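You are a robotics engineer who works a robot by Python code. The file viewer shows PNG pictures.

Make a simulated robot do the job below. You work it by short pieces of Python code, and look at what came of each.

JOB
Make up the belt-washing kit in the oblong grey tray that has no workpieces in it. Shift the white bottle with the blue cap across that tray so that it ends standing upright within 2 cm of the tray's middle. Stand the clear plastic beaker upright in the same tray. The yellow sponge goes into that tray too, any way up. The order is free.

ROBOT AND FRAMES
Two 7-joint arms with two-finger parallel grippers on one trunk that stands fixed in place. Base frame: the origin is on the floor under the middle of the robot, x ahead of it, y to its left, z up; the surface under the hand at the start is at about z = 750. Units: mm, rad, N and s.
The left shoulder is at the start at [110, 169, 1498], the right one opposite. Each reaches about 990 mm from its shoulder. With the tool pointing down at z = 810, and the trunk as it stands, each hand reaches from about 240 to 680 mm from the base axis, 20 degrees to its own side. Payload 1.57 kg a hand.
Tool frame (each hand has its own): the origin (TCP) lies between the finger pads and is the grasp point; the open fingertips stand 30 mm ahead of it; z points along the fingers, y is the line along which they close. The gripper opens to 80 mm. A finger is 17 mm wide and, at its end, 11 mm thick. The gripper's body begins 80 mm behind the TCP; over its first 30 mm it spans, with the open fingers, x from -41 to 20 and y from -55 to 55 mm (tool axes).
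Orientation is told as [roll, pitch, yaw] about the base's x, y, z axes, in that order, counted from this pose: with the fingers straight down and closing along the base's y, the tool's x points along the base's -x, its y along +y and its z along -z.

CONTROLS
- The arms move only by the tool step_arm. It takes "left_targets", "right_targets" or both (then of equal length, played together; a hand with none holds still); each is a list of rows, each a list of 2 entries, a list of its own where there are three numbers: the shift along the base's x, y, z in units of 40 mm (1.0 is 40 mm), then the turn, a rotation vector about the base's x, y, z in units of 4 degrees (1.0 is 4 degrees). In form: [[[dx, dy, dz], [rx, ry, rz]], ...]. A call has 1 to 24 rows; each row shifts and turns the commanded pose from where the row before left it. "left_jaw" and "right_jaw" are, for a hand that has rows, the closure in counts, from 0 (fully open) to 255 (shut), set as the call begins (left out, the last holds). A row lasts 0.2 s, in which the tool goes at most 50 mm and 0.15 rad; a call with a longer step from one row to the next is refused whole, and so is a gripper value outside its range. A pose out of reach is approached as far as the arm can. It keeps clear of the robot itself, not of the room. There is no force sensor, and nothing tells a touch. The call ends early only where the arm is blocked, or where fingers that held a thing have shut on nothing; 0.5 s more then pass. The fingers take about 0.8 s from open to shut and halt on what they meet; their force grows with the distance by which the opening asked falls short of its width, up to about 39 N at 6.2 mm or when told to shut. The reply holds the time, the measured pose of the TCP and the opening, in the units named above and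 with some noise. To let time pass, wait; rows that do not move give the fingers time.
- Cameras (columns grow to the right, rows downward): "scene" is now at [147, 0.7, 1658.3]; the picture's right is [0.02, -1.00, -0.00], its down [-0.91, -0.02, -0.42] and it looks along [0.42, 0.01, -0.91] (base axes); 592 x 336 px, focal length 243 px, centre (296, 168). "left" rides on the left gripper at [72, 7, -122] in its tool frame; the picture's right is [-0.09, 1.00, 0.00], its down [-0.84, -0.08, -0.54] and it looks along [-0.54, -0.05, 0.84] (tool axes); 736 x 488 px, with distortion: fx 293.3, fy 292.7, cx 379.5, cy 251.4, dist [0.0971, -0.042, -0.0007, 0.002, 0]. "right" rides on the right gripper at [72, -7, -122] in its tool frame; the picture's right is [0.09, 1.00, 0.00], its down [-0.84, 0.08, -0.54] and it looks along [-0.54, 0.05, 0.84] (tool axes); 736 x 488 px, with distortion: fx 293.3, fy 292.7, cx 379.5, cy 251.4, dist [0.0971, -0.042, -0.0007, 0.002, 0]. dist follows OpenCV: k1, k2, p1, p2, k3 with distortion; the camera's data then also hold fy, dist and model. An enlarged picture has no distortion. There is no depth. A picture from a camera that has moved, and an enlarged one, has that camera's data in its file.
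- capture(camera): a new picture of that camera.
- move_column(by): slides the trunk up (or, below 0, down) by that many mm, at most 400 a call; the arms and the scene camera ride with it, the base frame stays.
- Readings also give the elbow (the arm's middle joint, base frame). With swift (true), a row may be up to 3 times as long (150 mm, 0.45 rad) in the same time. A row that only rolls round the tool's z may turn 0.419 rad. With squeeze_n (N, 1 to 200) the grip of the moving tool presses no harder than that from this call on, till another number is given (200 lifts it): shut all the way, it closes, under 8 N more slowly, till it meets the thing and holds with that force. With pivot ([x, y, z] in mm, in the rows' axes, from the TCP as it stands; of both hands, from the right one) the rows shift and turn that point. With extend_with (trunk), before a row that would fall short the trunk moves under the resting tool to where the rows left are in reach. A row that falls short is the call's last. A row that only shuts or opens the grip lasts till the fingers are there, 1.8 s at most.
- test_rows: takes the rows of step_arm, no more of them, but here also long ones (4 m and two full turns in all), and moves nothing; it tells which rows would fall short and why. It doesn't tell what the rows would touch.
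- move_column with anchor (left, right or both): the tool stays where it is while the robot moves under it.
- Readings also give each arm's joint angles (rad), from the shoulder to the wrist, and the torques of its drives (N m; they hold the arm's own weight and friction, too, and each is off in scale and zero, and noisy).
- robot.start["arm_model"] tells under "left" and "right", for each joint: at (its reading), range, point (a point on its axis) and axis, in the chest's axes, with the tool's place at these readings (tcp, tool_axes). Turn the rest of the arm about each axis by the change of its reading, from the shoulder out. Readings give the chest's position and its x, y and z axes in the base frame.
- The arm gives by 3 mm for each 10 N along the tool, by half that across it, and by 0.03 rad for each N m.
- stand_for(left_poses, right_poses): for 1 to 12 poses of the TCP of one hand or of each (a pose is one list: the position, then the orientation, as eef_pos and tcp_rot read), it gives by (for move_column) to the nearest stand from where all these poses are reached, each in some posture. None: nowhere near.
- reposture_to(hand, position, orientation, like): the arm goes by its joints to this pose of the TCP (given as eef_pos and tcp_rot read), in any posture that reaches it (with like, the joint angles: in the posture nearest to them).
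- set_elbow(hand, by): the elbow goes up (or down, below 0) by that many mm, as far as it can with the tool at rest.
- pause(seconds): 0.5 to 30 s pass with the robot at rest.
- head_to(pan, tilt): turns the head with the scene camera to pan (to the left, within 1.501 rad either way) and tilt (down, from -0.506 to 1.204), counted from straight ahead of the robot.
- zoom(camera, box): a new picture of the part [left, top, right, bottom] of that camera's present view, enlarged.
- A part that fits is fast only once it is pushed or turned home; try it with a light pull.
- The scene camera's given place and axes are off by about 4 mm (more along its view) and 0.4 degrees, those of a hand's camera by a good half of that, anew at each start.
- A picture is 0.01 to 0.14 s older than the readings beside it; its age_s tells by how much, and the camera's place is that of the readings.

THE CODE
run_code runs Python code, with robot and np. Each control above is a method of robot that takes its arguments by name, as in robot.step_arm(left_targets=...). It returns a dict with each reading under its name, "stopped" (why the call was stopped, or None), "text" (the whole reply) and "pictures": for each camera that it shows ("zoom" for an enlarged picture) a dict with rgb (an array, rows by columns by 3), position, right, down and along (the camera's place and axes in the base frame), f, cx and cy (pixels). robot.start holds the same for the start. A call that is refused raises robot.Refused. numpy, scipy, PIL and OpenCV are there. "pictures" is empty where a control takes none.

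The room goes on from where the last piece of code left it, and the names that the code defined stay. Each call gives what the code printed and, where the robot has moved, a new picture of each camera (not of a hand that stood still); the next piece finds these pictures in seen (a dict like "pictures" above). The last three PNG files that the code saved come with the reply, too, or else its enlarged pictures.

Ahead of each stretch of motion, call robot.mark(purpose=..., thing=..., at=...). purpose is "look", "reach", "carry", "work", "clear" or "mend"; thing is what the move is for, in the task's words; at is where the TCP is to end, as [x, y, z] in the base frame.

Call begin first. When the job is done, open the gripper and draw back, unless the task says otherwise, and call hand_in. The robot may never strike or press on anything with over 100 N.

Request:
begin()

```text
The code runs in /workdir/runs/start0.
time_s: 0.0
left_eef_pos: [675.7, 230.0, 1172.5]
left_tcp_rot: [-0.001, 0.002, -0.001]
left_grip_width: 80.1
left_joint angles: [0.867, 0.628, -0.496, 0.023, 0.269, -0.609, 0.171]
left_joint torques: [0.43, 10.36, 3.39, 2.81, 0.05, 0.02, 0.0]
left_elbow: [475.6, 261.5, 1425.1]
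right_eef_pos: [601.9, -379.5, 961.8]
right_tcp_rot: [-0.001, 0.0, -0.002]
right_grip_width: 80.3
right_joint angles: [1.258, 0.496, -0.564, -0.052, -0.079, -0.442, -0.112]
right_joint torques: [-0.07, 10.37, -1.11, 2.91, -0.02, -0.02, -0.02]
right_elbow: [421.1, -362.1, 1297.7]
trunk travel left (down, up): [-811.0, 79.0]
chest position: [4.8, 0.1, 1412.7]
chest axes: [[1.0, -0.0004, -0.0032], [0.0004, 1.0, 0.0003], [0.0032, -0.0004, 1.0]]
head pan, tilt: [0.021, 1.134]
at 0 s; pictures: scene, right, left
```

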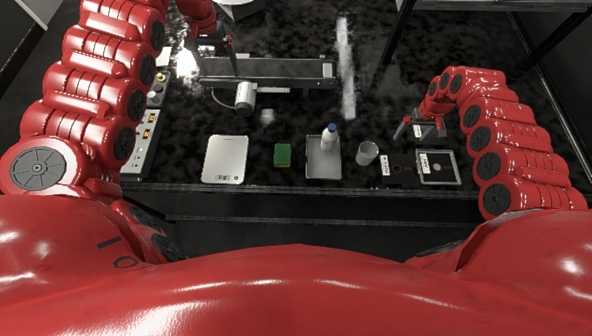

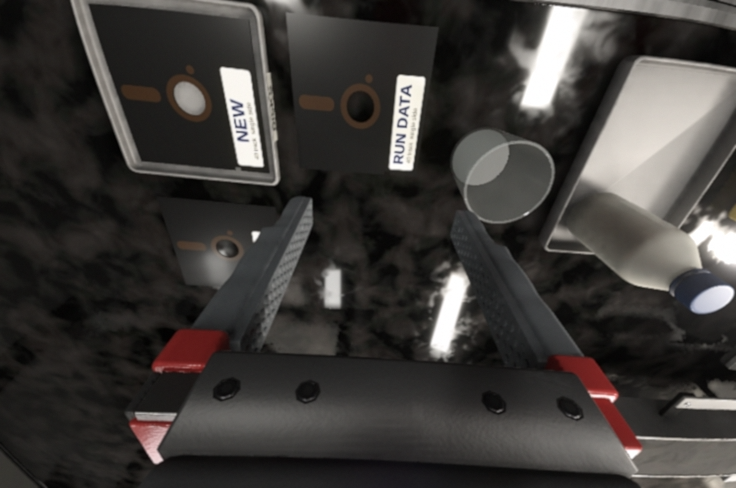

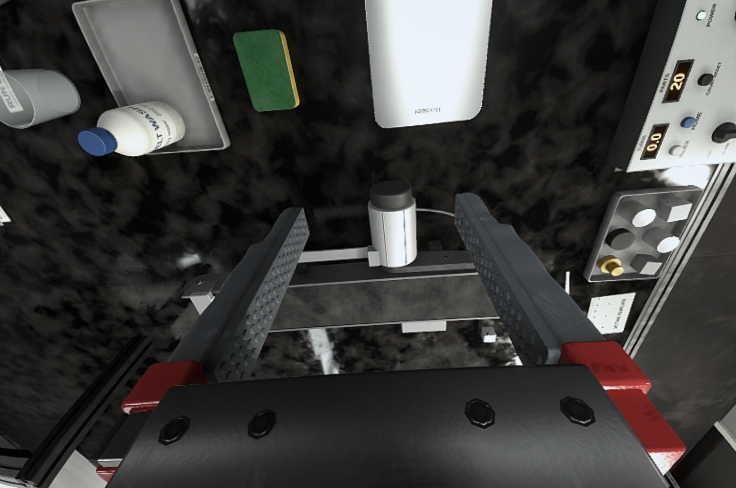

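```python
import cv2, json
from PIL import Image
print(robot.start.keys())
for k,p in robot.start['pictures'].items():
    print(k,{a:(np.round(b,4).tolist() if a!='rgb' and not isinstance(b,str) else (b if isinstance(b,str) else b.shape)) for a,b in p.items()})
print(robot.start['arm_model'])
z1=robot.zoom(camera='scene',box=[260,105,400,195])
z2=robot.zoom(camera='right',box=[430,30,736,330])
z3=robot.zoom(camera='left',box=[0,0,320,200])
for z in (z1,z2,z3):
    p=z['pictures']['zoom']; print({a:(np.round(b,4).tolist() if a!='rgb' and not isinstance(b,str) else (b if isinstance(b,str) else b.shape)) for a,b in p.items()})
```

```text
dict_keys(['stopped', 'text', 'time_s', 'left_eef_pos', 'left_tcp_rot', 'left_grip_width', 'left_joint angles', 'left_joint torques', 'left_elbow', 'right_eef_pos', 'right_tcp_rot', 'right_grip_width', 'right_joint angles', 'right_joint torques', 'right_elbow', 'trunk travel left (down, up)', 'chest position', 'chest axes', 'head pan, tilt', 'pictures', 'arm_model'])
scene {'position': [147.0, 0.7, 1658.3], 'right': [0.0213, -0.9998, -0.0004], 'down': [-0.9075, -0.0192, -0.4195], 'along': [0.4194, 0.0093, -0.9077], 'f': 243.3, 'cx': 296.0, 'cy': 168.0, 'age_s': 0.033, 'rgb': (336, 592, 3)}
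right {'position': [530.7, -389.1, 1085.2], 'right': [-0.0907, 0.9958, 0.0008], 'down': [0.838, 0.0759, 0.5404], 'along': [0.5381, 0.0496, -0.8414], 'f': 293.3, 'cx': 379.5, 'cy': 251.4, 'fy': 292.7, 'dist': [0.0971, -0.042, -0.0007, 0.002, 0.0], 'model': 'radial', 'age_s': 0.039, 'rgb': (488, 736, 3)}
left {'position': [601.9, 235.8, 1293.5], 'right': [0.0916, 0.9958, 0.0001], 'down': [0.8367, -0.0771, 0.5423], 'along': [0.5401, -0.0497, -0.8402], 'f': 293.3, 'cx': 379.5, 'cy': 251.4, 'fy': 292.7, 'dist': [0.0971, -0.042, -0.0007, 0.002, 0.0], 'model': 'radial', 'age_s': 0.043, 'rgb': (488, 736, 3)}
{'left': {'at': [0.86813, 0.62762, -0.49498, 0.02339, 0.26878, -0.60929, 0.17017], 'range': [[-2.46091, 2.46091], [-0.41888, 0.64577], [-0.62832, 0.62832], [-0.29671, 0.64577], [-2.86234, 2.86234], [-0.68068, 0.68068], [-3.00197, 3.00197]], 'point': [[105.2, 169.9, 85.8], [162.9, 237.4, -63.5], [250.2, 298.4, -30.0], [472.9, 263.9, 17.2], [527.7, 254.5, 32.2], [665.8, 230.9, -20.2], [666.2, 230.8, -80.2]], 'axis': [[-0.0032, 0.0003, 1.0], [2.2894, -1.9387, 0.008], [-0.4028, -0.4678, 1.9023], [-0.3781, -3.8476, -1.0263], [-0.9518, 0.1629, -0.26], [-0.506, -2.957, -0.0004], [-0.006, 0.0009, 1.0]], 'slides': [False, False, False, False, False, False, False], 'tcp': [667.1, 230.7, -235.2], 'tool_axes': [[-1.0, -0.0008, -0.006], [-0.0008, 1.0, -0.0009], [0.006, -0.0009, -1.0]]}, 'right': {'at': [1.25891, 0.49515, -0.56426, -0.05201, -0.07906, -0.44139, -0.111], 'range': [[-2.46091, 2.46091], [-0.41888, 0.64577], [-0.62832, 0.62832], [-0.29671, 0.64577], [-2.86234, 2.86234], [-0.68068, 0.68068], [-3.00197, 3.00197]], 'point': [[105.2, -168.8, 86.0], [128.9, -240.8, -81.2], [190.7, -332.1, -90.0], [417.5, -360.1, -115.5], [473.1, -366.4, -129.2], [594.9, -380.2, -230.4], [595.2, -380.2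, -290.4]], 'axis': [[0.0032, -0.0003, -1.0], [-2.8552, -0.9207, -0.0088], [-0.0458, 0.1613, -1.993], [-0.5235, -3.9536, -0.3079], [0.965, -0.1092, -0.2385], [-0.3375, -2.981, -0.0007], [0.0057, -0.0004, -1.0]], 'slides': [False, False, False, False, False, False, False], 'tcp': [596.1, -380.3, -445.4], 'tool_axes': [[-1.0, 0.0017, -0.0057], [0.0017, 1.0, -0.0004], [0.0057, -0.0004, -1.0]]}}
{'position': [147.0, 0.7, 1658.3], 'right': [0.0213, -0.9998, -0.0004], 'down': [-0.9075, -0.0192, -0.4195], 'along': [0.4194, 0.0093, -0.9077], 'f': 908.2, 'cx': 169.1, 'cy': 235.2, 'age_s': 0.033, 'rgb': (336, 592, 3)}
{'position': [530.7, -389.1, 1085.2], 'right': [-0.0907, 0.9958, 0.0008], 'down': [0.838, 0.0759, 0.5404], 'along': [0.5381, 0.0496, -0.8414], 'f': 490.0, 'cx': 48.9, 'cy': 355.9, 'age_s': 0.039, 'rgb': (486, 736, 3)}
{'position': [601.9, 235.8, 1293.5], 'right': [0.0916, 0.9958, 0.0001], 'down': [0.8367, -0.0771, 0.5423], 'along': [0.5401, -0.0497, -0.8402], 'f': 637.5, 'cx': 860.1, 'cy': 580.1, 'age_s': 0.043, 'rgb': (486, 736, 3)}
at 0 s; pictures: 002_zoom.png, 003_zoom.png, 004_zoom.png
```

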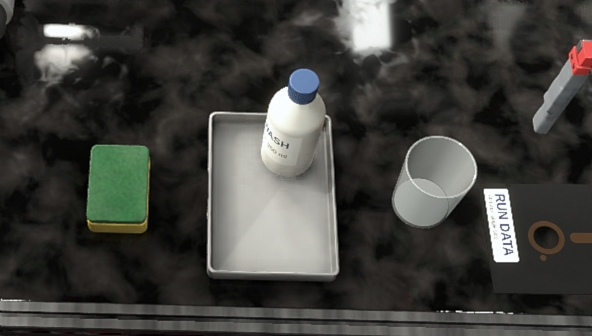

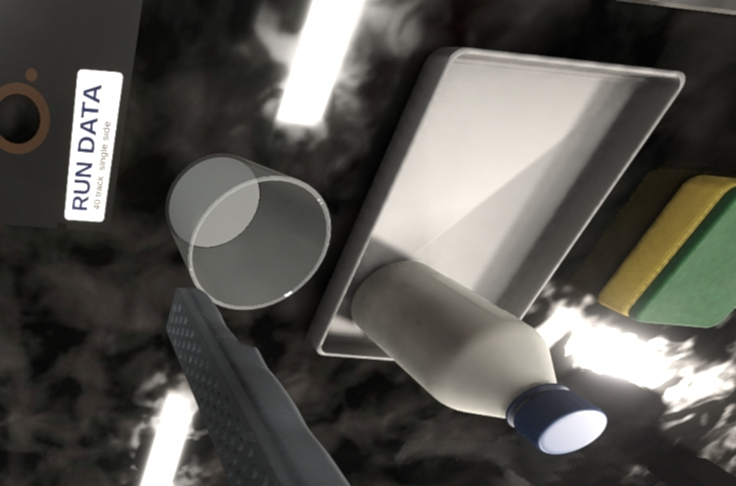

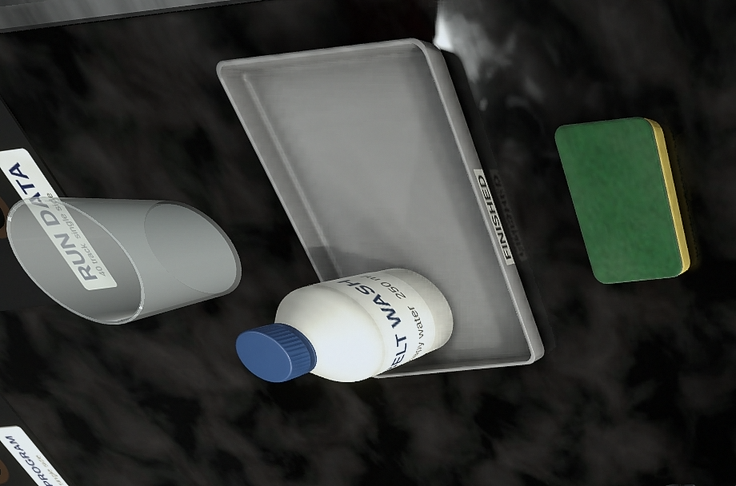

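```python
def ray(p,uv):
    u,v=uv
    if 'dist' in p and p.get('dist') is not None:
        K=np.array([[p['f'],0,p['cx']],[0,p.get('fy',p['f']),p['cy']],[0,0,1.]])
        x,y=cv2.undistortPointsIter(np.array([[[u,v]]],float),K,np.array(p['dist'],float),None,None,(3,100,1e-9))[0,0] if hasattr(cv2,'undistortPointsIter') else cv2.undistortPoints(np.array([[[u,v]]],float),K,np.array(p['dist'],float))[0,0]
    else:
        x=(u-p['cx'])/p['f']; y=(v-p['cy'])/p['f']
    d=np.array(p['right'])*x+np.array(p['down'])*y+np.array(p['along'])
    return np.array(p['position'],float),d/np.linalg.norm(d)
def onz(p,uv,z):
    o,d=ray(p,uv); return o+d*(z-o[2])/d[2]
def tri(*obs):
    A=np.zeros((3,3));b=np.zeros(3);R=[]
    for p,uv in obs:
        o,d=ray(p,uv);M=np.eye(3)-np.outer(d,d);A+=M;b+=M@o;R.append((o,M))
    x=np.linalg.solve(A,b)
    return np.round(x,1),[round(float(np.linalg.norm(M@(x-o))),1) for o,M in R]
def proj(p,X):
    X=np.atleast_2d(X)-np.array(p['position'])
    c=np.stack([X@np.array(p['right']),X@np.array(p['down']),X@np.array(p['along'])],1)
    K=np.array([[p['f'],0,p['cx']],[0,p.get('fy',p['f']),p['cy']],[0,0,1.]])
    d=np.array(p.get('dist',[0]*5),float)
    return cv2.projectPoints(c,np.zeros(3),np.zeros(3),K,d)[0][:,0]
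S,Rr,L=[z['pictures']['zoom'] for z in (z1,z2,z3)]
print('cap top',tri((S,(304,80)),(Rr,(575,429)),(L,(264,356))))
print('tray near right',tri((S,(338,276)),(Rr,(453,50)),(L,(218,63))))
print('tray near left',tri((S,(208,274)),(Rr,(685,73)),(L,(421,40))))
print('tray far left',tri((S,(210,112)),(L,(535,361))))
print('tray far right',tri((S,(330,115)),(Rr,(317,353))))
print('beaker top',tri((S,(440.5,166)),(Rr,(259,243)),(L,(75,260))))
print('beaker bot',tri((S,(420,202)),(Rr,(213,201)),(L,(192,250))))
print('sponge top',tri((S,(91,146)),(L,(682,275))),tri((S,(149,146)),(L,(598,284)),(Rr,(630,318))),tri((S,(147,223)),(L,(554,126))),tri((S,(86,221)),(L,(648,117))))
a=robot.zoom(camera='scene',box=[296,116,396,184])['pictures']['zoom']
b=robot.zoom(camera='scene',box=[250,130,350,186])['pictures']['zoom']
c=robot.zoom(camera='scene',box=[110,30,300,190])['pictures']['zoom']
```

```text
cap top (array([ 663.9, -122. ,  906.8]), [2.0, 1.0, 1.8])
tray near right (array([ 511.8, -168.8,  771.5]), [1.3, 3.0, 4.1])
tray near left (array([511.6, -33.2, 771. ]), [1.4, 2.2, 2.8])
tray far left (array([706.7, -32.2, 778.9]), [2.2, 2.2])
tray far right (array([ 709.2, -170.6,  775.1]), [0.7, 0.7])
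beaker top (array([ 607.8, -270.1,  838.8]), [2.5, 2.0, 3.0])
beaker bot (array([ 609.4, -270.2,  754.8]), [2.2, 1.7, 2.3])
sponge top (array([655.7,  99.9, 785.9]), [1.9, 1.9]) (array([657.8,  35.3, 780.6]), [3.4, 2.9, 1.1]) (array([562.4,  36.2, 783.9]), [3.5, 3.5]) (array([562.9, 100.3, 786.9]), [2.4, 2.4])
at 0 s; pictures: 005_zoom.png, 006_zoom.png, 007_zoom.png
```

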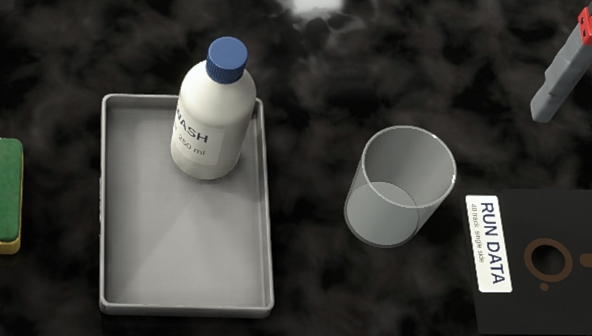

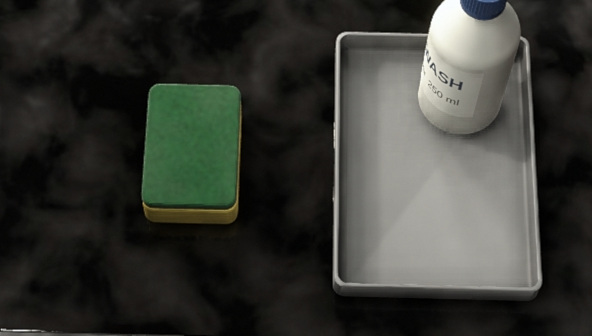

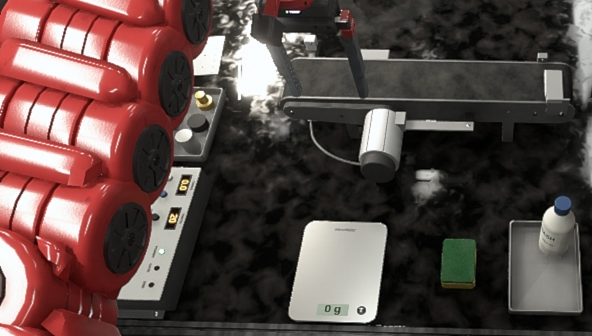

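```python
def Z(cam,box): return robot.zoom(camera=cam,box=box)['pictures']['zoom']
Ls=Z('left',[200,20,340,120])
Lt=Z('left',[50,-10+10,290,165])
Rt=Z('right',[520,40,736,270])
```

```text
at 0 s; pictures: 008_zoom.png, 009_zoom.png, 010_zoom.png
```

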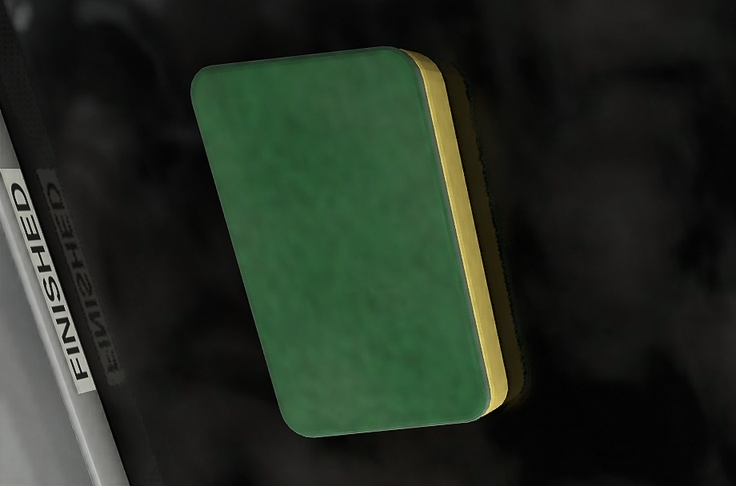

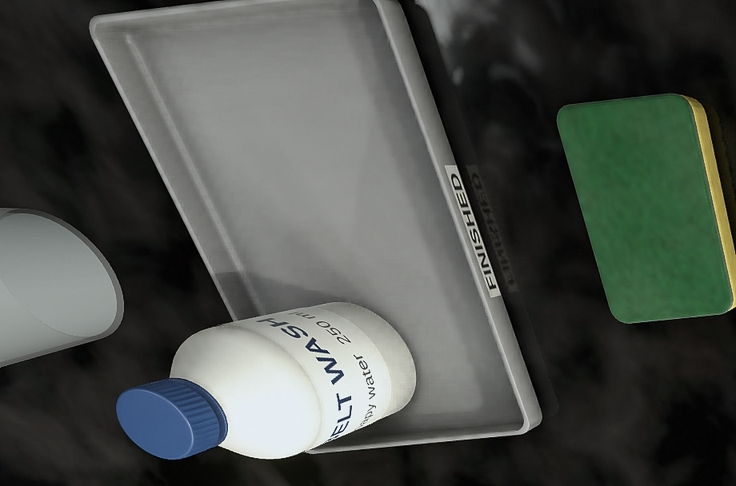

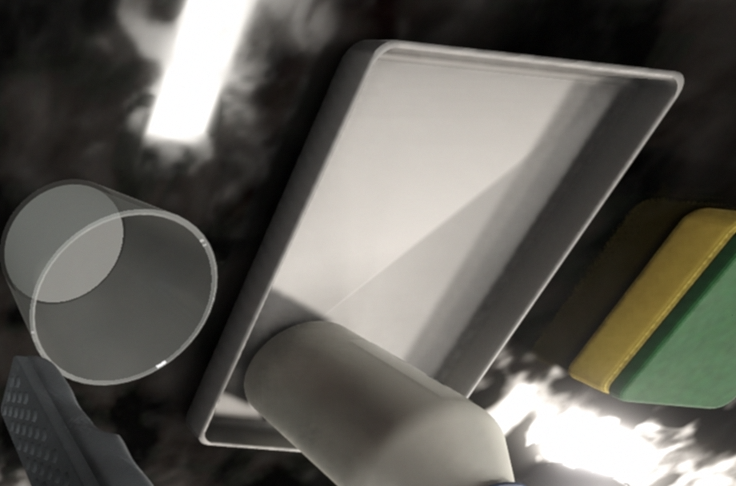

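```python
def rect(p,z,x0,x1,y0,y1,s=3,grid=20):
    xs=np.arange(x1,x0,-1/s); ys=np.arange(y1,y0,-1/s)
    X,Y=np.meshgrid(xs,ys,indexing='ij')
    uv=proj(p,np.stack([X.ravel(),Y.ravel(),np.full(X.size,z)],1)).reshape(*X.shape,2).astype(np.float32)
    im=cv2.remap(np.ascontiguousarray(p['rgb']),uv[...,0],uv[...,1],cv2.INTER_CUBIC)
    if grid:
        for x in range(int(np.ceil(x0/grid)*grid),int(x1),grid):
            r=int(round((x1-x)*s)); cv2.putText(im,str(x),(0,r+4),0,0.35,(255,255,0),1)
            for y in range(int(np.ceil(y0/grid)*grid),int(y1),grid):
                cc=int(round((y1-y)*s)); cv2.drawMarker(im,(cc,r),(255,0,0),cv2.MARKER_CROSS,5)
        for y in range(int(np.ceil(y0/grid)*grid),int(y1),grid):
            cv2.putText(im,str(y),(int((y1-y)*s)-12,10),0,0.35,(255,255,0),1)
    return im
def circ(P):
    P=np.array(P)[:,:2];A=np.c_[2*P,np.ones(len(P))];s=np.linalg.lstsq(A,(P**2).sum(1),rcond=None)[0]
    r=np.sqrt(s[2]+s[0]**2+s[1]**2);return np.round([s[0],s[1],2*r,np.std(np.linalg.norm(P-s[:2],axis=1))],1)
Image.fromarray(np.hstack([rect(p,774,495,725,-185,-15) for p in (a,L,Rt)])).save('t.png')
Image.fromarray(np.hstack([rect(p,783,545,675,20,120,4,10) for p in (b,Ls,Rr)])).save('s.png')
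print('beaker top R',circ([onz(Rt,uv,839) for uv in [(30,320),(45,268),(90,224),(147,209),(200,232),(217,280),(200,332),(160,367),(103,386),(50,366)]]))
print('beaker top S',circ([onz(a,uv,839) for uv in [(362,165),(375,137),(405,125),(440,138),(456,170),(445,196),(415,208),(378,196)]]))
print('beaker bot R',circ([onz(Rr,uv,752) for uv in [(165,212),(175,178),(200,157),(222,153),(170,232)]]))
print('beaker bot S',circ([onz(a,uv,752) for uv in [(344,210),(355,235),(385,247),(408,240),(419,228)]]))
```

```text
beaker top R [ 6.114e+02 -2.716e+02  7.240e+01  3.000e-01]
beaker top S [ 609.2 -269.3   73.1    0.8]
beaker bot R [ 6.125e+02 -2.705e+02  6.470e+01  3.000e-01]
beaker bot S [ 6.129e+02 -2.706e+02  6.460e+01  4.000e-01]
at 0 s; pictures: t.png, s.png
```

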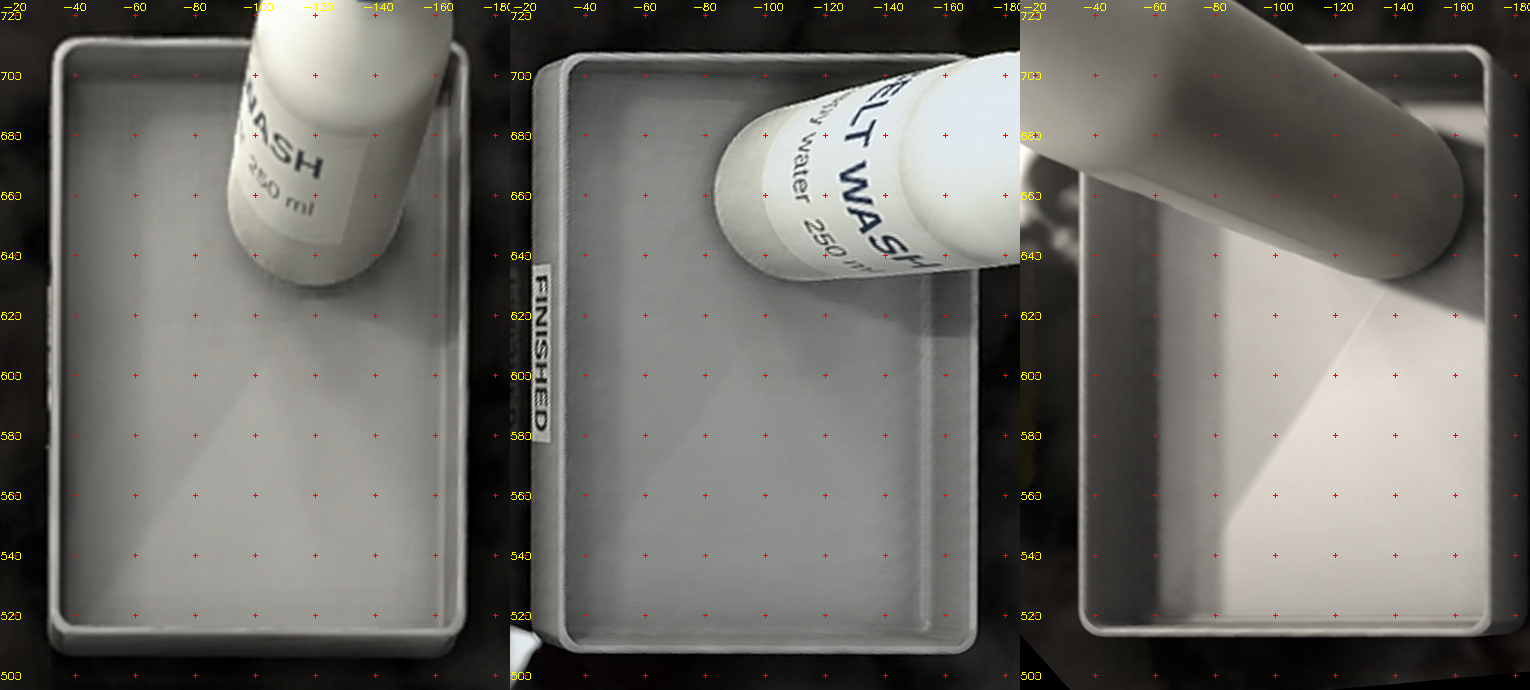

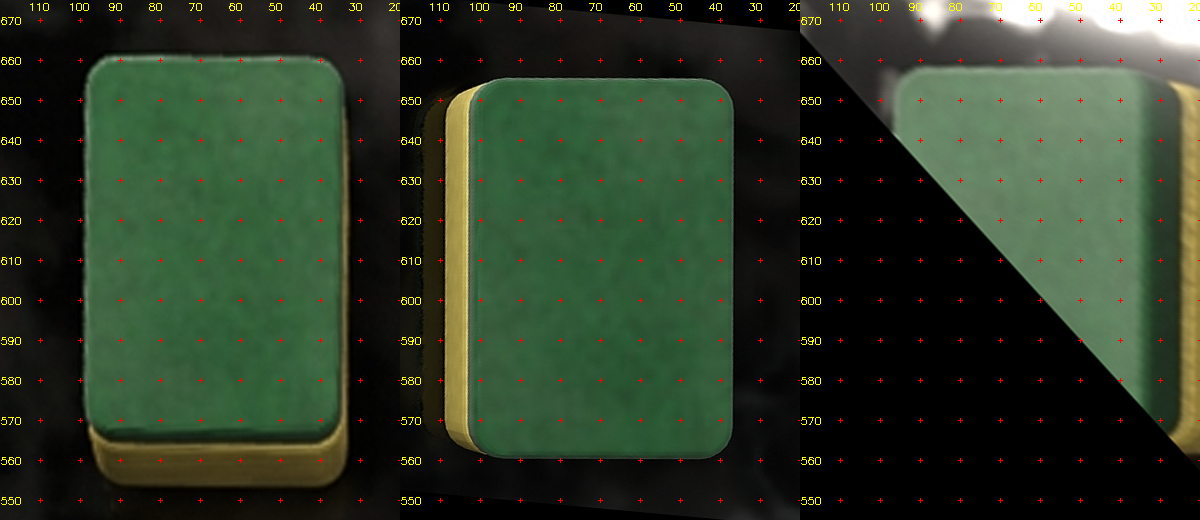

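```python
from scipy.spatial.transform import Rotation as Ro, Slerp
np.set_printoptions(suppress=True,precision=3)
def RR(yaw=0,pitch=0): return Ro.from_euler('y',pitch,degrees=True)*Ro.from_euler('z',yaw,degrees=True)
def pose(p,R): return list(map(float,p))+R.as_euler('xyz').tolist()
lp=[pose((609,68,796),RR()),pose((609,68,880),RR()),pose((554,-105,803),RR(-90,8)),pose((554,-105,880),RR(-90,8))]
rp=[pose((664,-122,850),RR()),pose((664,-122,965),RR()),pose((613,-88,850),RR()),pose((613,-88,965),RR()),pose((611,-271,842),RR()),pose((669,-130,845),RR()),pose((669,-130,930),RR())]
r=robot.stand_for(left_poses=lp,right_poses=rp);print(r['text'])
def longrows(p0,R0,wps):
    rows=[]
    for w in wps:
        p=np.array(w[:3]);R=Ro.from_euler('xyz',w[3:])
        rows.append([((p-p0)/40).tolist(),((R*R0.inv()).as_rotvec(degrees=True)/4).tolist()]);p0,R0=p,R
    return rows
st=robot.start
print(robot.test_rows(left_targets=longrows(np.array(st['left_eef_pos']),RR(),[lp[1],lp[0],lp[1],lp[3],lp[2]]))['text'])
print(robot.test_rows(right_targets=longrows(np.array(st['right_eef_pos']),RR(),[rp[1],rp[0],rp[2],rp[3],rp[4],rp[5],rp[6]]))['text'])
g1=Z('scene',[380,80,480,160]);g2=Z('scene',[160,0,280,90])
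```

```text
by: None
left hand would fall short: row 5 (row 5: the arm can't take that pose from this posture; short by 32.0 mm and 0.0 rad; the last pose is in reach with the trunk moved by -50.0 mm; with extend_with the robot looks for a place from which the rows are in reach)
right hand would fall short: row 6 (row 6: the arm can't take that pose from this posture; short by 7.0 mm and 0.0 rad; another posture of the arm reaches the last pose; with extend_with the robot looks for a place from which the rows are in reach)
at 0 s; pictures: scene, 014_zoom.png, 015_zoom.png
```

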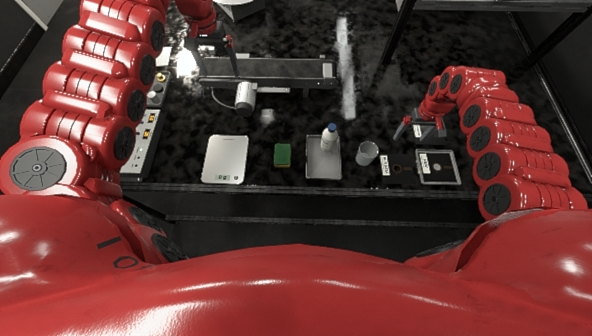

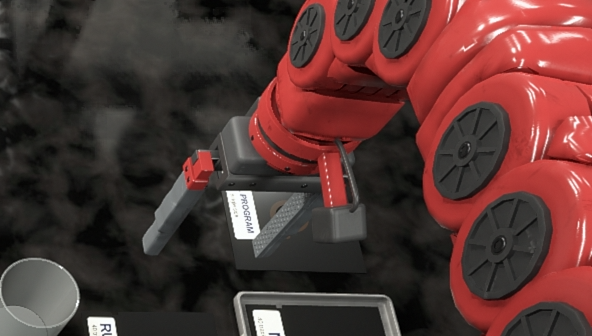

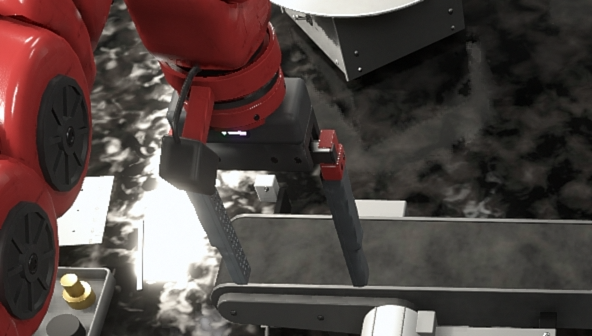

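```python
print(robot.stand_for(left_poses=lp)['text'],robot.stand_for(right_poses=rp)['text'])
print([robot.stand_for(left_poses=[p])['text'] for p in lp])
print([robot.stand_for(right_poses=[p])['text'] for p in rp])
from scipy.optimize import least_squares
AM=st['arm_model'];CP=np.array(st['chest position']);CA=np.array(st['chest axes']).T
def fk(h,q,dz=0,pts=False):
    m=AM[h];R=np.eye(3);t=np.zeros(3);P=[]
    for i in range(7):
        p=np.array(m['point'][i]);P.append(CA@(R@p+t)+CP+[0,0,dz])
        Ri=Ro.from_rotvec(np.array(m['axis'][i])*(q[i]-m['at'][i])).as_matrix()
        t=t+R@(p-Ri@p);R=R@Ri
    pos=CA@(R@np.array(m['tcp'])+t)+CP+[0,0,dz];A=CA@R@np.array(m['tool_axes']).T
    return (pos,A,P) if pts else (pos,A)
T0=np.diag([-1,1,-1.])
def ik(h,w,dz,q0=None):
    m=AM[h];lo,hi=np.array(m['range']).T;Rt_=Ro.from_euler('xyz',w[3:]).as_matrix()@T0
    def f(q):
        p,A=fk(h,q,dz);return np.r_[p-w[:3],200*Ro.from_matrix(A@Rt_.T).as_rotvec(),((q-(lo+hi)/2)/(hi-lo)*2)**3]
    s=least_squares(f,m['at'] if q0 is None else q0,bounds=(lo,hi));return s.x,np.linalg.norm(s.fun[:6])
print(fk('left',st['left_joint angles'])[0])
for dz in (0,-60,-100,-140):
    print(dz)
    for h,ps in (('left',lp),('right',rp)):
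        for w in ps:
            q,e=ik(h,np.array(w),dz);print('  ',h,w[:3],q,round(e,1))
```

```text
by: -100.0 by: None
['by: -200.0', 'by: -100.0', 'by: -200.0', 'by: -200.0']
['by: -200.0', 'by: -100.0', 'by: -100.0', 'by: 0.0', 'by: -100.0', 'by: -200.0', 'by: -100.0']
[ 671.011  229.441 1175.278]
0
   left [609.0, 68.0, 796.0] [-0.052  0.291 -0.066  0.112 -0.087 -0.442  0.174] 0.0
   left [609.0, 68.0, 880.0] [ 0.244  0.42  -0.291 -0.077 -0.201 -0.336  0.425] 0.0
   left [554.0, -105.0, 803.0] [-0.373  0.3   -0.063  0.119 -0.013 -0.478 -1.093] 20.3
   left [554.0, -105.0, 880.0] [-0.345  0.402 -0.086  0.001  0.007 -0.446 -1.062] 0.0
   right [664.0, -122.0, 850.0] [ 0.1    0.391 -0.087  0.029 -0.07  -0.432  0.08 ] 0.0
   right [664.0, -122.0, 965.0] [ 0.494  0.525 -0.384 -0.089  0.003 -0.406  0.272] 0.0
   right [613.0, -88.0, 850.0] [ 0.38   0.43  -0.335 -0.096 -0.209 -0.325  0.389] 0.0
   right [613.0, -88.0, 965.0] [ 0.435  0.577 -0.423 -0.186  0.148 -0.313  0.317] 0.0
   right [611.0, -271.0, 842.0] [ 0.72   0.42  -0.317 -0.084 -0.219 -0.33   0.012] 0.0
   right [669.0, -130.0, 845.0] [ 0.109  0.368 -0.083  0.069 -0.075 -0.459  0.053] 3.3
   right [669.0, -130.0, 930.0] [ 0.448  0.481 -0.331 -0.06  -0.083 -0.411  0.238] 0.0
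-60
   left [609.0, 68.0, 796.0] [ 0.191  0.394 -0.246 -0.052 -0.211 -0.342  0.381] 0.0
   left [609.0, 68.0, 880.0] [ 0.313  0.487 -0.36  -0.124 -0.087 -0.332  0.452] 0.0
   left [554.0, -105.0, 803.0] [-0.366  0.371 -0.071  0.045  0.004 -0.474 -1.075] 0.0
   left [554.0, -105.0, 880.0] [-0.122  0.464 -0.256 -0.059 -0.006 -0.43  -0.937] 0.0
   right [664.0, -122.0, 850.0] [ 0.411  0.464 -0.312 -0.055 -0.112 -0.402  0.246] 0.0
   right [664.0, -122.0, 965.0] [ 0.532  0.593 -0.421 -0.114  0.163 -0.42   0.248] 0.0
   right [613.0, -88.0, 850.0] [ 0.433  0.506 -0.4   -0.149 -0.046 -0.313  0.393] 0.0
   right [613.0, -88.0, 965.0] [ 0.686  0.646 -0.604 -0.14   0.372 -0.391  0.348] 0.1
   right [611.0, -271.0, 842.0] [ 0.786  0.495 -0.39  -0.14  -0.075 -0.317  0.036] 0.0
   right [669.0, -130.0, 845.0] [ 0.388  0.455 -0.284 -0.042 -0.117 -0.41   0.209] 0.0
   right [669.0, -130.0, 930.0] [ 0.526  0.547 -0.399 -0.09   0.053 -0.42   0.253] 0.0
-100
   left [609.0, 68.0, 796.0] [ 0.268  0.437 -0.314 -0.092 -0.18  -0.333  0.442] 0.0
   left [609.0, 68.0, 880.0] [ 0.337  0.533 -0.387 -0.146  0.022 -0.336  0.426] 0.0
   left [554.0, -105.0, 803.0] [-0.261  0.43  -0.15  -0.033 -0.009 -0.43  -1.014] 0.0
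   left [554.0, -105.0, 880.0] [-0.05   0.503 -0.315 -0.079  0.052 -0.437 -0.906] 0.0
   right [664.0, -122.0, 850.0] [ 0.478  0.508 -0.369 -0.081 -0.033 -0.404  0.271] 0.0
   right [664.0, -122.0, 965.0] [ 0.502  0.638 -0.403 -0.136  0.257 -0.427  0.199] 0.0
   right [613.0, -88.0, 850.0] [ 0.44   0.557 -0.421 -0.176  0.094 -0.312  0.344] 0.0
   right [613.0, -88.0, 965.0] [ 0.765  0.646 -0.628 -0.074  0.368 -0.482  0.406] 13.2
   right [611.0, -271.0, 842.0] [ 0.799  0.546 -0.416 -0.168  0.061 -0.315 -0.004] 0.0
   right [669.0, -130.0, 845.0] [ 0.473  0.497 -0.352 -0.069 -0.054 -0.412  0.247] 0.0
   right [669.0, -130.0, 930.0] [ 0.554  0.591 -0.423 -0.102  0.157 -0.433  0.239] 0.0
-140
   left [609.0, 68.0, 796.0] [ 0.31   0.482 -0.357 -0.121 -0.097 -0.331  0.453] 0.0
   left [609.0, 68.0, 880.0] [ 0.342  0.579 -0.397 -0.165  0.138 -0.344  0.374] 0.0
   left [554.0, -105.0, 803.0] [-0.115  0.466 -0.262 -0.061 -0.003 -0.431 -0.933] 0.0
   left [554.0, -105.0, 880.0] [-0.008  0.543 -0.35  -0.095  0.132 -0.448 -0.902] 0.0
   right [664.0, -122.0, 850.0] [ 0.516  0.553 -0.404 -0.1    0.069 -0.411  0.267] 0.0
   right [664.0, -122.0, 965.0] [ 0.819  0.605 -0.589  0.012  0.228 -0.57   0.379] 0.0
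   right [613.0, -88.0, 850.0] [ 0.416  0.608 -0.417 -0.203  0.23  -0.315  0.264] 0.0
   right [613.0, -88.0, 965.0] [ 0.803  0.646 -0.628 -0.019  0.377 -0.561  0.449] 21.1
   right [611.0, -271.0, 842.0] [ 0.785  0.596 -0.419 -0.194  0.199 -0.317 -0.075] 0.0
   right [669.0, -130.0, 845.0] [ 0.522  0.542 -0.394 -0.088  0.04  -0.419  0.254] 0.0
   right [669.0, -130.0, 930.0] [ 0.55   0.635 -0.423 -0.117  0.254 -0.446  0.206] 0.0
at 0 s; pictures: scene
```

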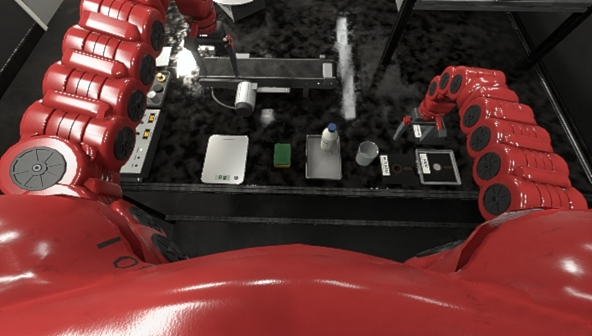

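```python
from scipy.interpolate import PchipInterpolator
last=dict(st);cmd={}
def sync(h,r): cmd[h]=(np.array(r[h+'_eef_pos'],float),Ro.from_euler('xyz',r[h+'_tcp_rot']))
def show(r):
    global last;last=r
    print('t',r['time_s'],'stopped',r['stopped'],'chest',r.get('chest position'))
    for h in ('left','right'): print(' ',h,r[h+'_eef_pos'],r[h+'_tcp_rot'],r[h+'_grip_width'],r[h+'_joint angles'],r[h+'_joint torques'])
def curve(h,wps,rad=25):
    # polyline with rounded corners in (position, rotation vector from the start)
    p0,R0=cmd[h];W=[np.r_[p0,0,0,0]]+[np.r_[np.array(p,float),(R*R0.inv()).as_rotvec()*300] for p,R in wps]
    pts=[W[0]]
    for i in range(1,len(W)-1):
        u=W[i-1]-W[i];v=W[i+1]-W[i];A=W[i]+u*min(.5,rad/np.linalg.norm(u));B=W[i]+v*min(.5,rad/np.linalg.norm(v))
        pts+=[(1-t)**2*A+2*t*(1-t)*W[i]+t*t*B for t in np.linspace(0,1,12)]
    pts=np.array(pts+[W[-1]]);d=np.diff(pts,axis=0)
    s=np.r_[0,np.cumsum(np.maximum(np.linalg.norm(d[:,:3],axis=1),np.linalg.norm(d[:,3:],axis=1))+1e-9)]
    return s,pts
def plan(v=38,n=None,rad=25,**hw):
    C={h:curve(h,w,rad) for h,w in hw.items()}
    if n is None: n=int(min(24,max(2,np.ceil(max(s[-1] for s,_ in C.values())/v)+2)))
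    w=np.minimum(1,np.minimum(np.arange(n)+.7,np.arange(n)[::-1]+.5)/2);u=np.r_[0,np.cumsum(w)]/w.sum()
    out={}
    for h,(s,pts) in C.items():
        Q=np.stack([np.interp(u*s[-1],s,pts[:,k]) for k in range(6)],1);Rs=Ro.from_rotvec(Q[:,3:]/300)
        out[h+'_targets']=[[((Q[i+1,:3]-Q[i,:3])/40).tolist(),((Rs[i+1]*Rs[i].inv()).as_rotvec(degrees=True)/4).tolist()] for i in range(n)]
    return out
def go(left=None,right=None,v=38,n=None,rad=25,**kw):
    hw={h:w for h,w in (('left',left),('right',right)) if w}
    rows=plan(v,n,rad,**hw)
    t=robot.test_rows(**rows)['text']
    if 'would fall short' in t: print('NOT MOVED:',t);raise RuntimeError(t)
    r=robot.step_arm(**rows,**kw)
    for h,w in hw.items():
        cmd[h]=(np.array(w[-1][0],float),w[-1][1])
        if r['stopped']: sync(h,r)
    show(r)
    if r['stopped']: print(r['text']);raise RuntimeError(r['stopped'])
    return r
def jaw(mm): return int(round(255*(1-mm/80)))
def grip(h,counts,**kw):
    r=robot.step_arm(**{h+'_targets':[[[0,0,0],[0,0,0]]],h+'_jaw':counts},**kw);show(r);return r
robot.mark(purpose='reach',thing='yellow sponge',at=[609,68,796])
r=robot.move_column(by=-55,anchor='right');show(r);sync('left',r);sync('right',r)
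r=go(left=[((609,68,900),RR()),((609,68,840),RR())],rad=50)
```

```text
t 1.5 stopped None chest [4.1, -0.6, 1359.6]
  left [675.0, 230.3, 1118.6] [-0.001, 0.004, -0.001] 80.1 [0.866, 0.627, -0.494, 0.024, 0.265, -0.609, 0.169] [0.37, 10.54, 3.39, 2.94, -0.12, 0.0, 0.03]
  right [602.2, -380.7, 961.2] [-0.001, 0.002, -0.002] 80.3 [1.349, 0.513, -0.625, -0.012, -0.031, -0.503, -0.096] [-0.08, 9.22, -0.68, 2.7, -0.11, -0.04, -0.06]
t 6.1 stopped None chest [4.0, -0.6, 1356.9]
  left [608.1, 70.5, 839.4] [0.004, -0.002, 0.002] 80.1 [0.497, 0.225, -0.496, 0.197, -0.726, -0.569, 0.145] [0.54, 9.84, -5.94, 1.69, -0.12, 0.0, -0.03]
  right [601.1, -382.0, 961.9] [0.001, 0.002, -0.002] 80.3 [1.353, 0.515, -0.627, -0.014, -0.024, -0.501, -0.096] [0.58, 9.5, -0.53, 2.64, -0.06, -0.03, -0.09]
at 6 s; pictures: scene, left
```

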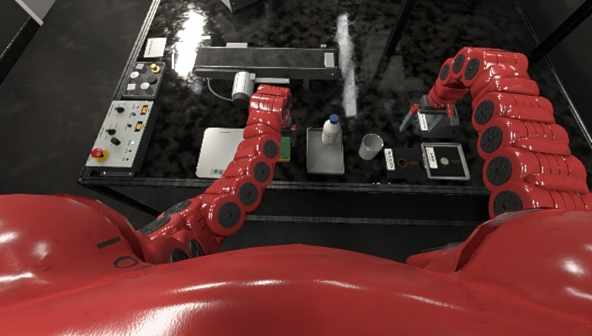

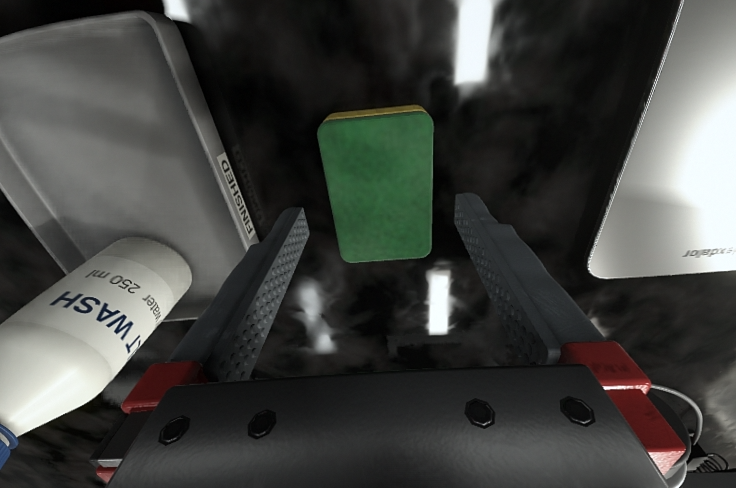

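```python
L1=seen['left'];L0=st['pictures']['left'];R0p=st['pictures']['right'];r1=last
def toolT(r,h): return np.array(r[h+'_eef_pos']),Ro.from_euler('xyz',r[h+'_tcp_rot']).as_matrix()@T0
p,A=toolT(last,'left');print('cam in tool',A.T@(np.array(L1['position'])-p))
tips=np.array([[sx*8.5,sy*40,30] for sy in(-1,1) for sx in (1,-1)])
Lf=Z('left',[270,95,510,275]);im=Lf['rgb'].copy()
for uv in proj(Lf,tips@A.T+p): cv2.drawMarker(im,tuple(int(round(x)) for x in uv),(255,0,0),cv2.MARKER_CROSS,7)
print(proj(Lf,tips@A.T+p))
Image.fromarray(im).resize((1472,972),Image.BICUBIC).save('f.png')
Image.fromarray(np.hstack([rect(p_,780,545,675,20,120,5,10) for p_ in (Lf,Ls)])).save('s.png')
Image.fromarray(np.hstack([rect(p_,774,495,725,-185,-5,4) for p_ in (L1,L)])).save('t.png')
```

```text
cam in tool [  74.252    4.331 -120.432]
[[152.357 307.732]
 [169.73  380.082]
 [549.685 272.985]
 [545.919 348.891]]
at 6 s; pictures: f.png, s.png, t.png
```

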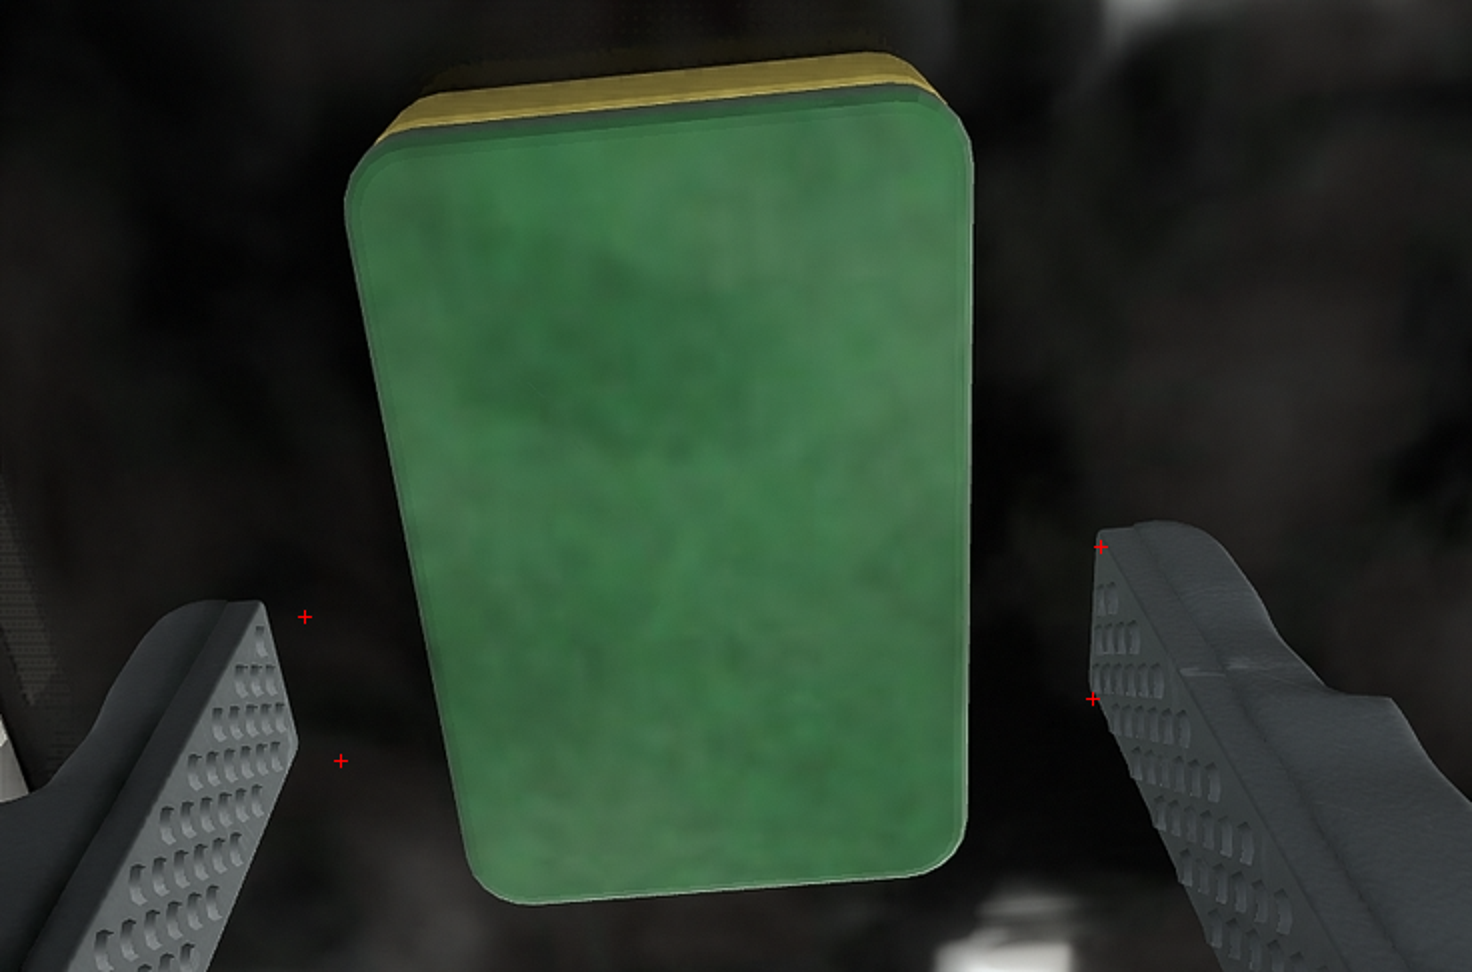

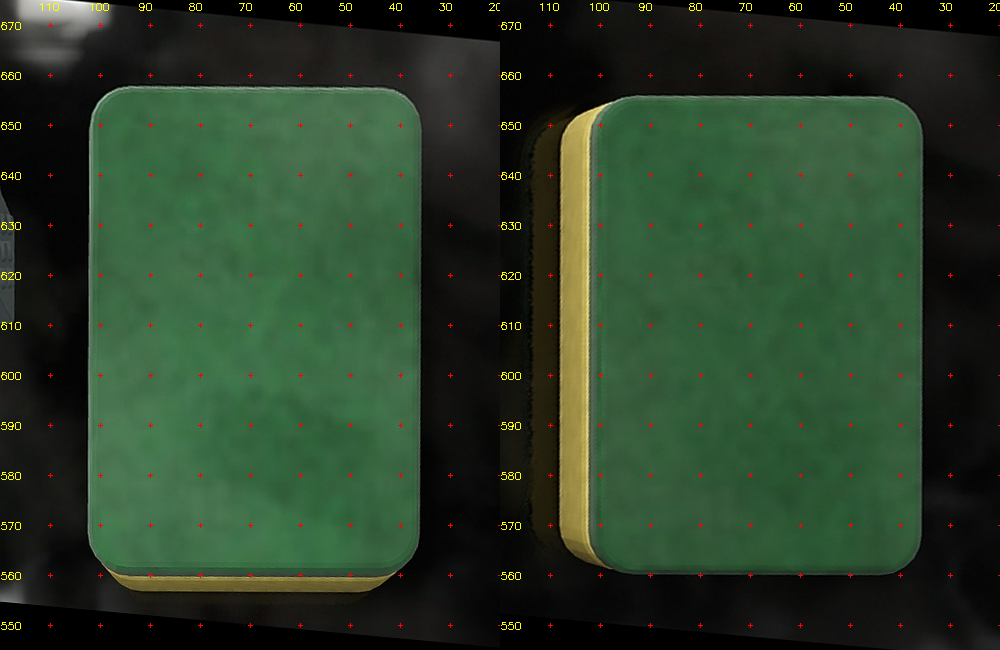

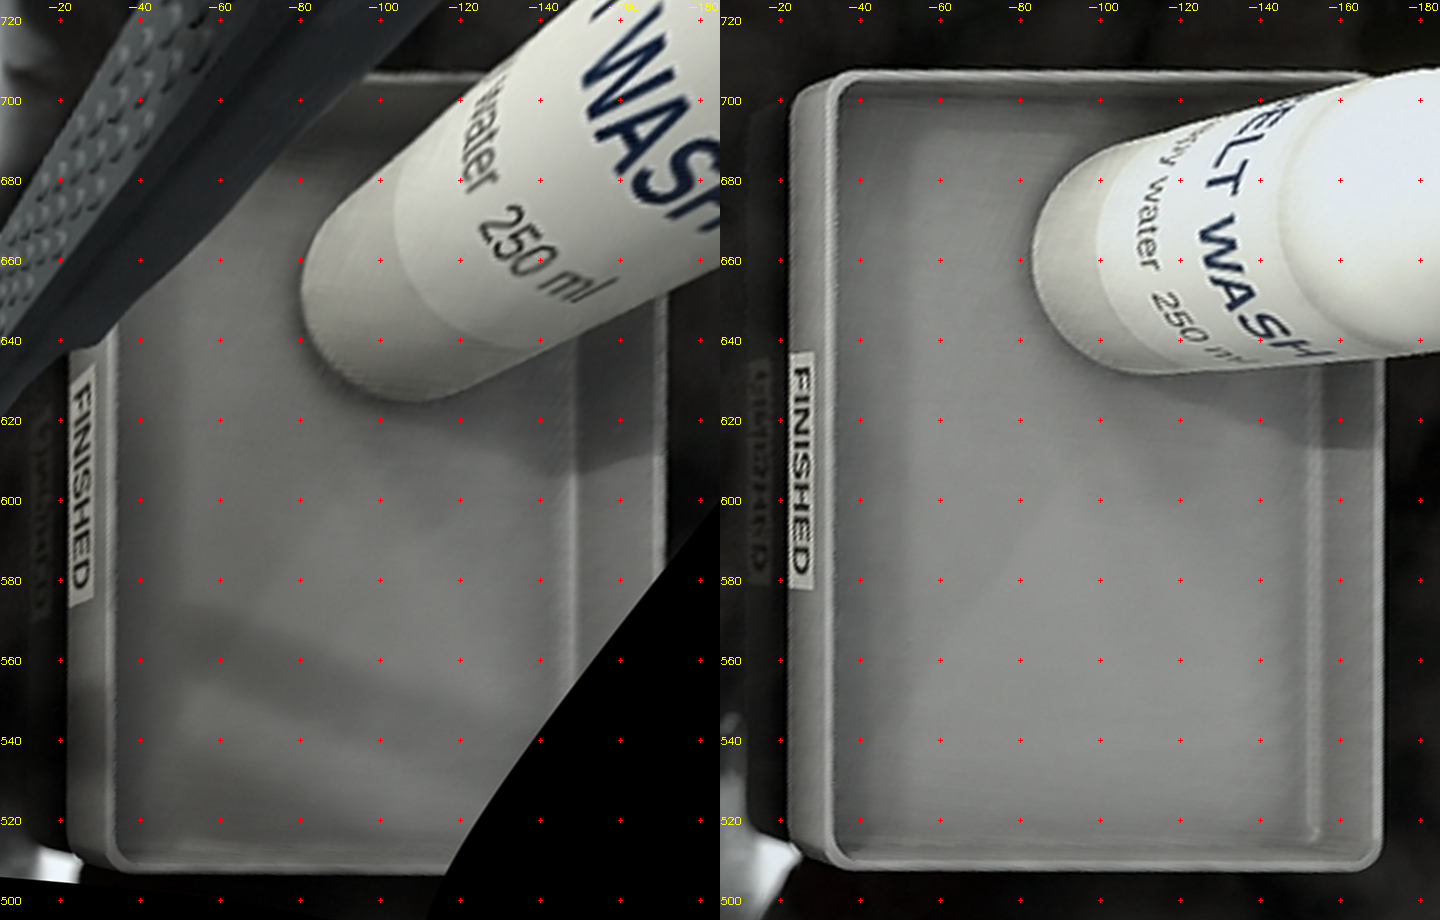

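```python
for h in ('left','right'):
    out=[]
    for i in range(6):
        r=robot.capture(camera=h)
        if i==0: print(r.keys())
        pc=r['pictures'][h];print(h,r.get('time_s'),r.get(h+'_eef_pos'),pc['position'],pc['along'])
R1=pc
Rf=Z('right',[260,95,500,275])
p,A=toolT(last,'right');print('cam in tool',A.T@(np.array(Rf['position'])-p),A.T@np.array(Rf['along']),A.T@np.array(Rf['right']))
im=Rf['rgb'].copy()
for uv in proj(Rf,tips@A.T+p): cv2.drawMarker(im,tuple(int(round(x)) for x in uv),(255,0,0),cv2.MARKER_CROSS,7)
Image.fromarray(im).resize((1472,972),Image.BICUBIC).save('f.png')
T=np.array([onz(Lf,np.array(uv)/2,809.5) for uv in [(262,601),(298,746),(1098,532),(1090,683)]]);print(T,T.mean(0))
```

```text
dict_keys(['stopped', 'text', 'taken', 'pictures'])
left None None [533.6  74.2 959.7] [ 0.542 -0.044 -0.839]
left None None [533.6  74.2 959.7] [ 0.542 -0.044 -0.839]
left None None [533.6  74.2 959.7] [ 0.542 -0.044 -0.839]
left None None [533.6  74.2 959.7] [ 0.542 -0.044 -0.839]
left None None [533.6  74.2 959.7] [ 0.542 -0.044 -0.839]
left None None [533.6  74.2 959.7] [ 0.542 -0.044 -0.839]
dict_keys(['stopped', 'text', 'taken', 'pictures'])
right None None [ 530.7 -389.6 1085.2] [ 0.537  0.05  -0.842]
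right None None [ 530.7 -389.6 1085.2] [ 0.537  0.05  -0.842]
right None None [ 530.7 -389.6 1085.2] [ 0.537  0.05  -0.842]
right None None [ 530.7 -389.6 1085.2] [ 0.537  0.05  -0.842]
right None None [ 530.7 -389.6 1085.2] [ 0.537  0.05  -0.842]
right None None [ 530.7 -389.6 1085.2] [ 0.537  0.05  -0.842]
cam in tool [  70.631   -7.618 -123.167] [-0.539  0.051  0.841] [ 0.093  0.996 -0.001]
[[597.653  26.756 809.5  ]
 [614.484  26.684 809.5  ]
 [598.108 110.43  809.5  ]
 [614.858 110.407 809.5  ]] [606.276  68.569 809.5  ]
at 6 s; pictures: f.png
```

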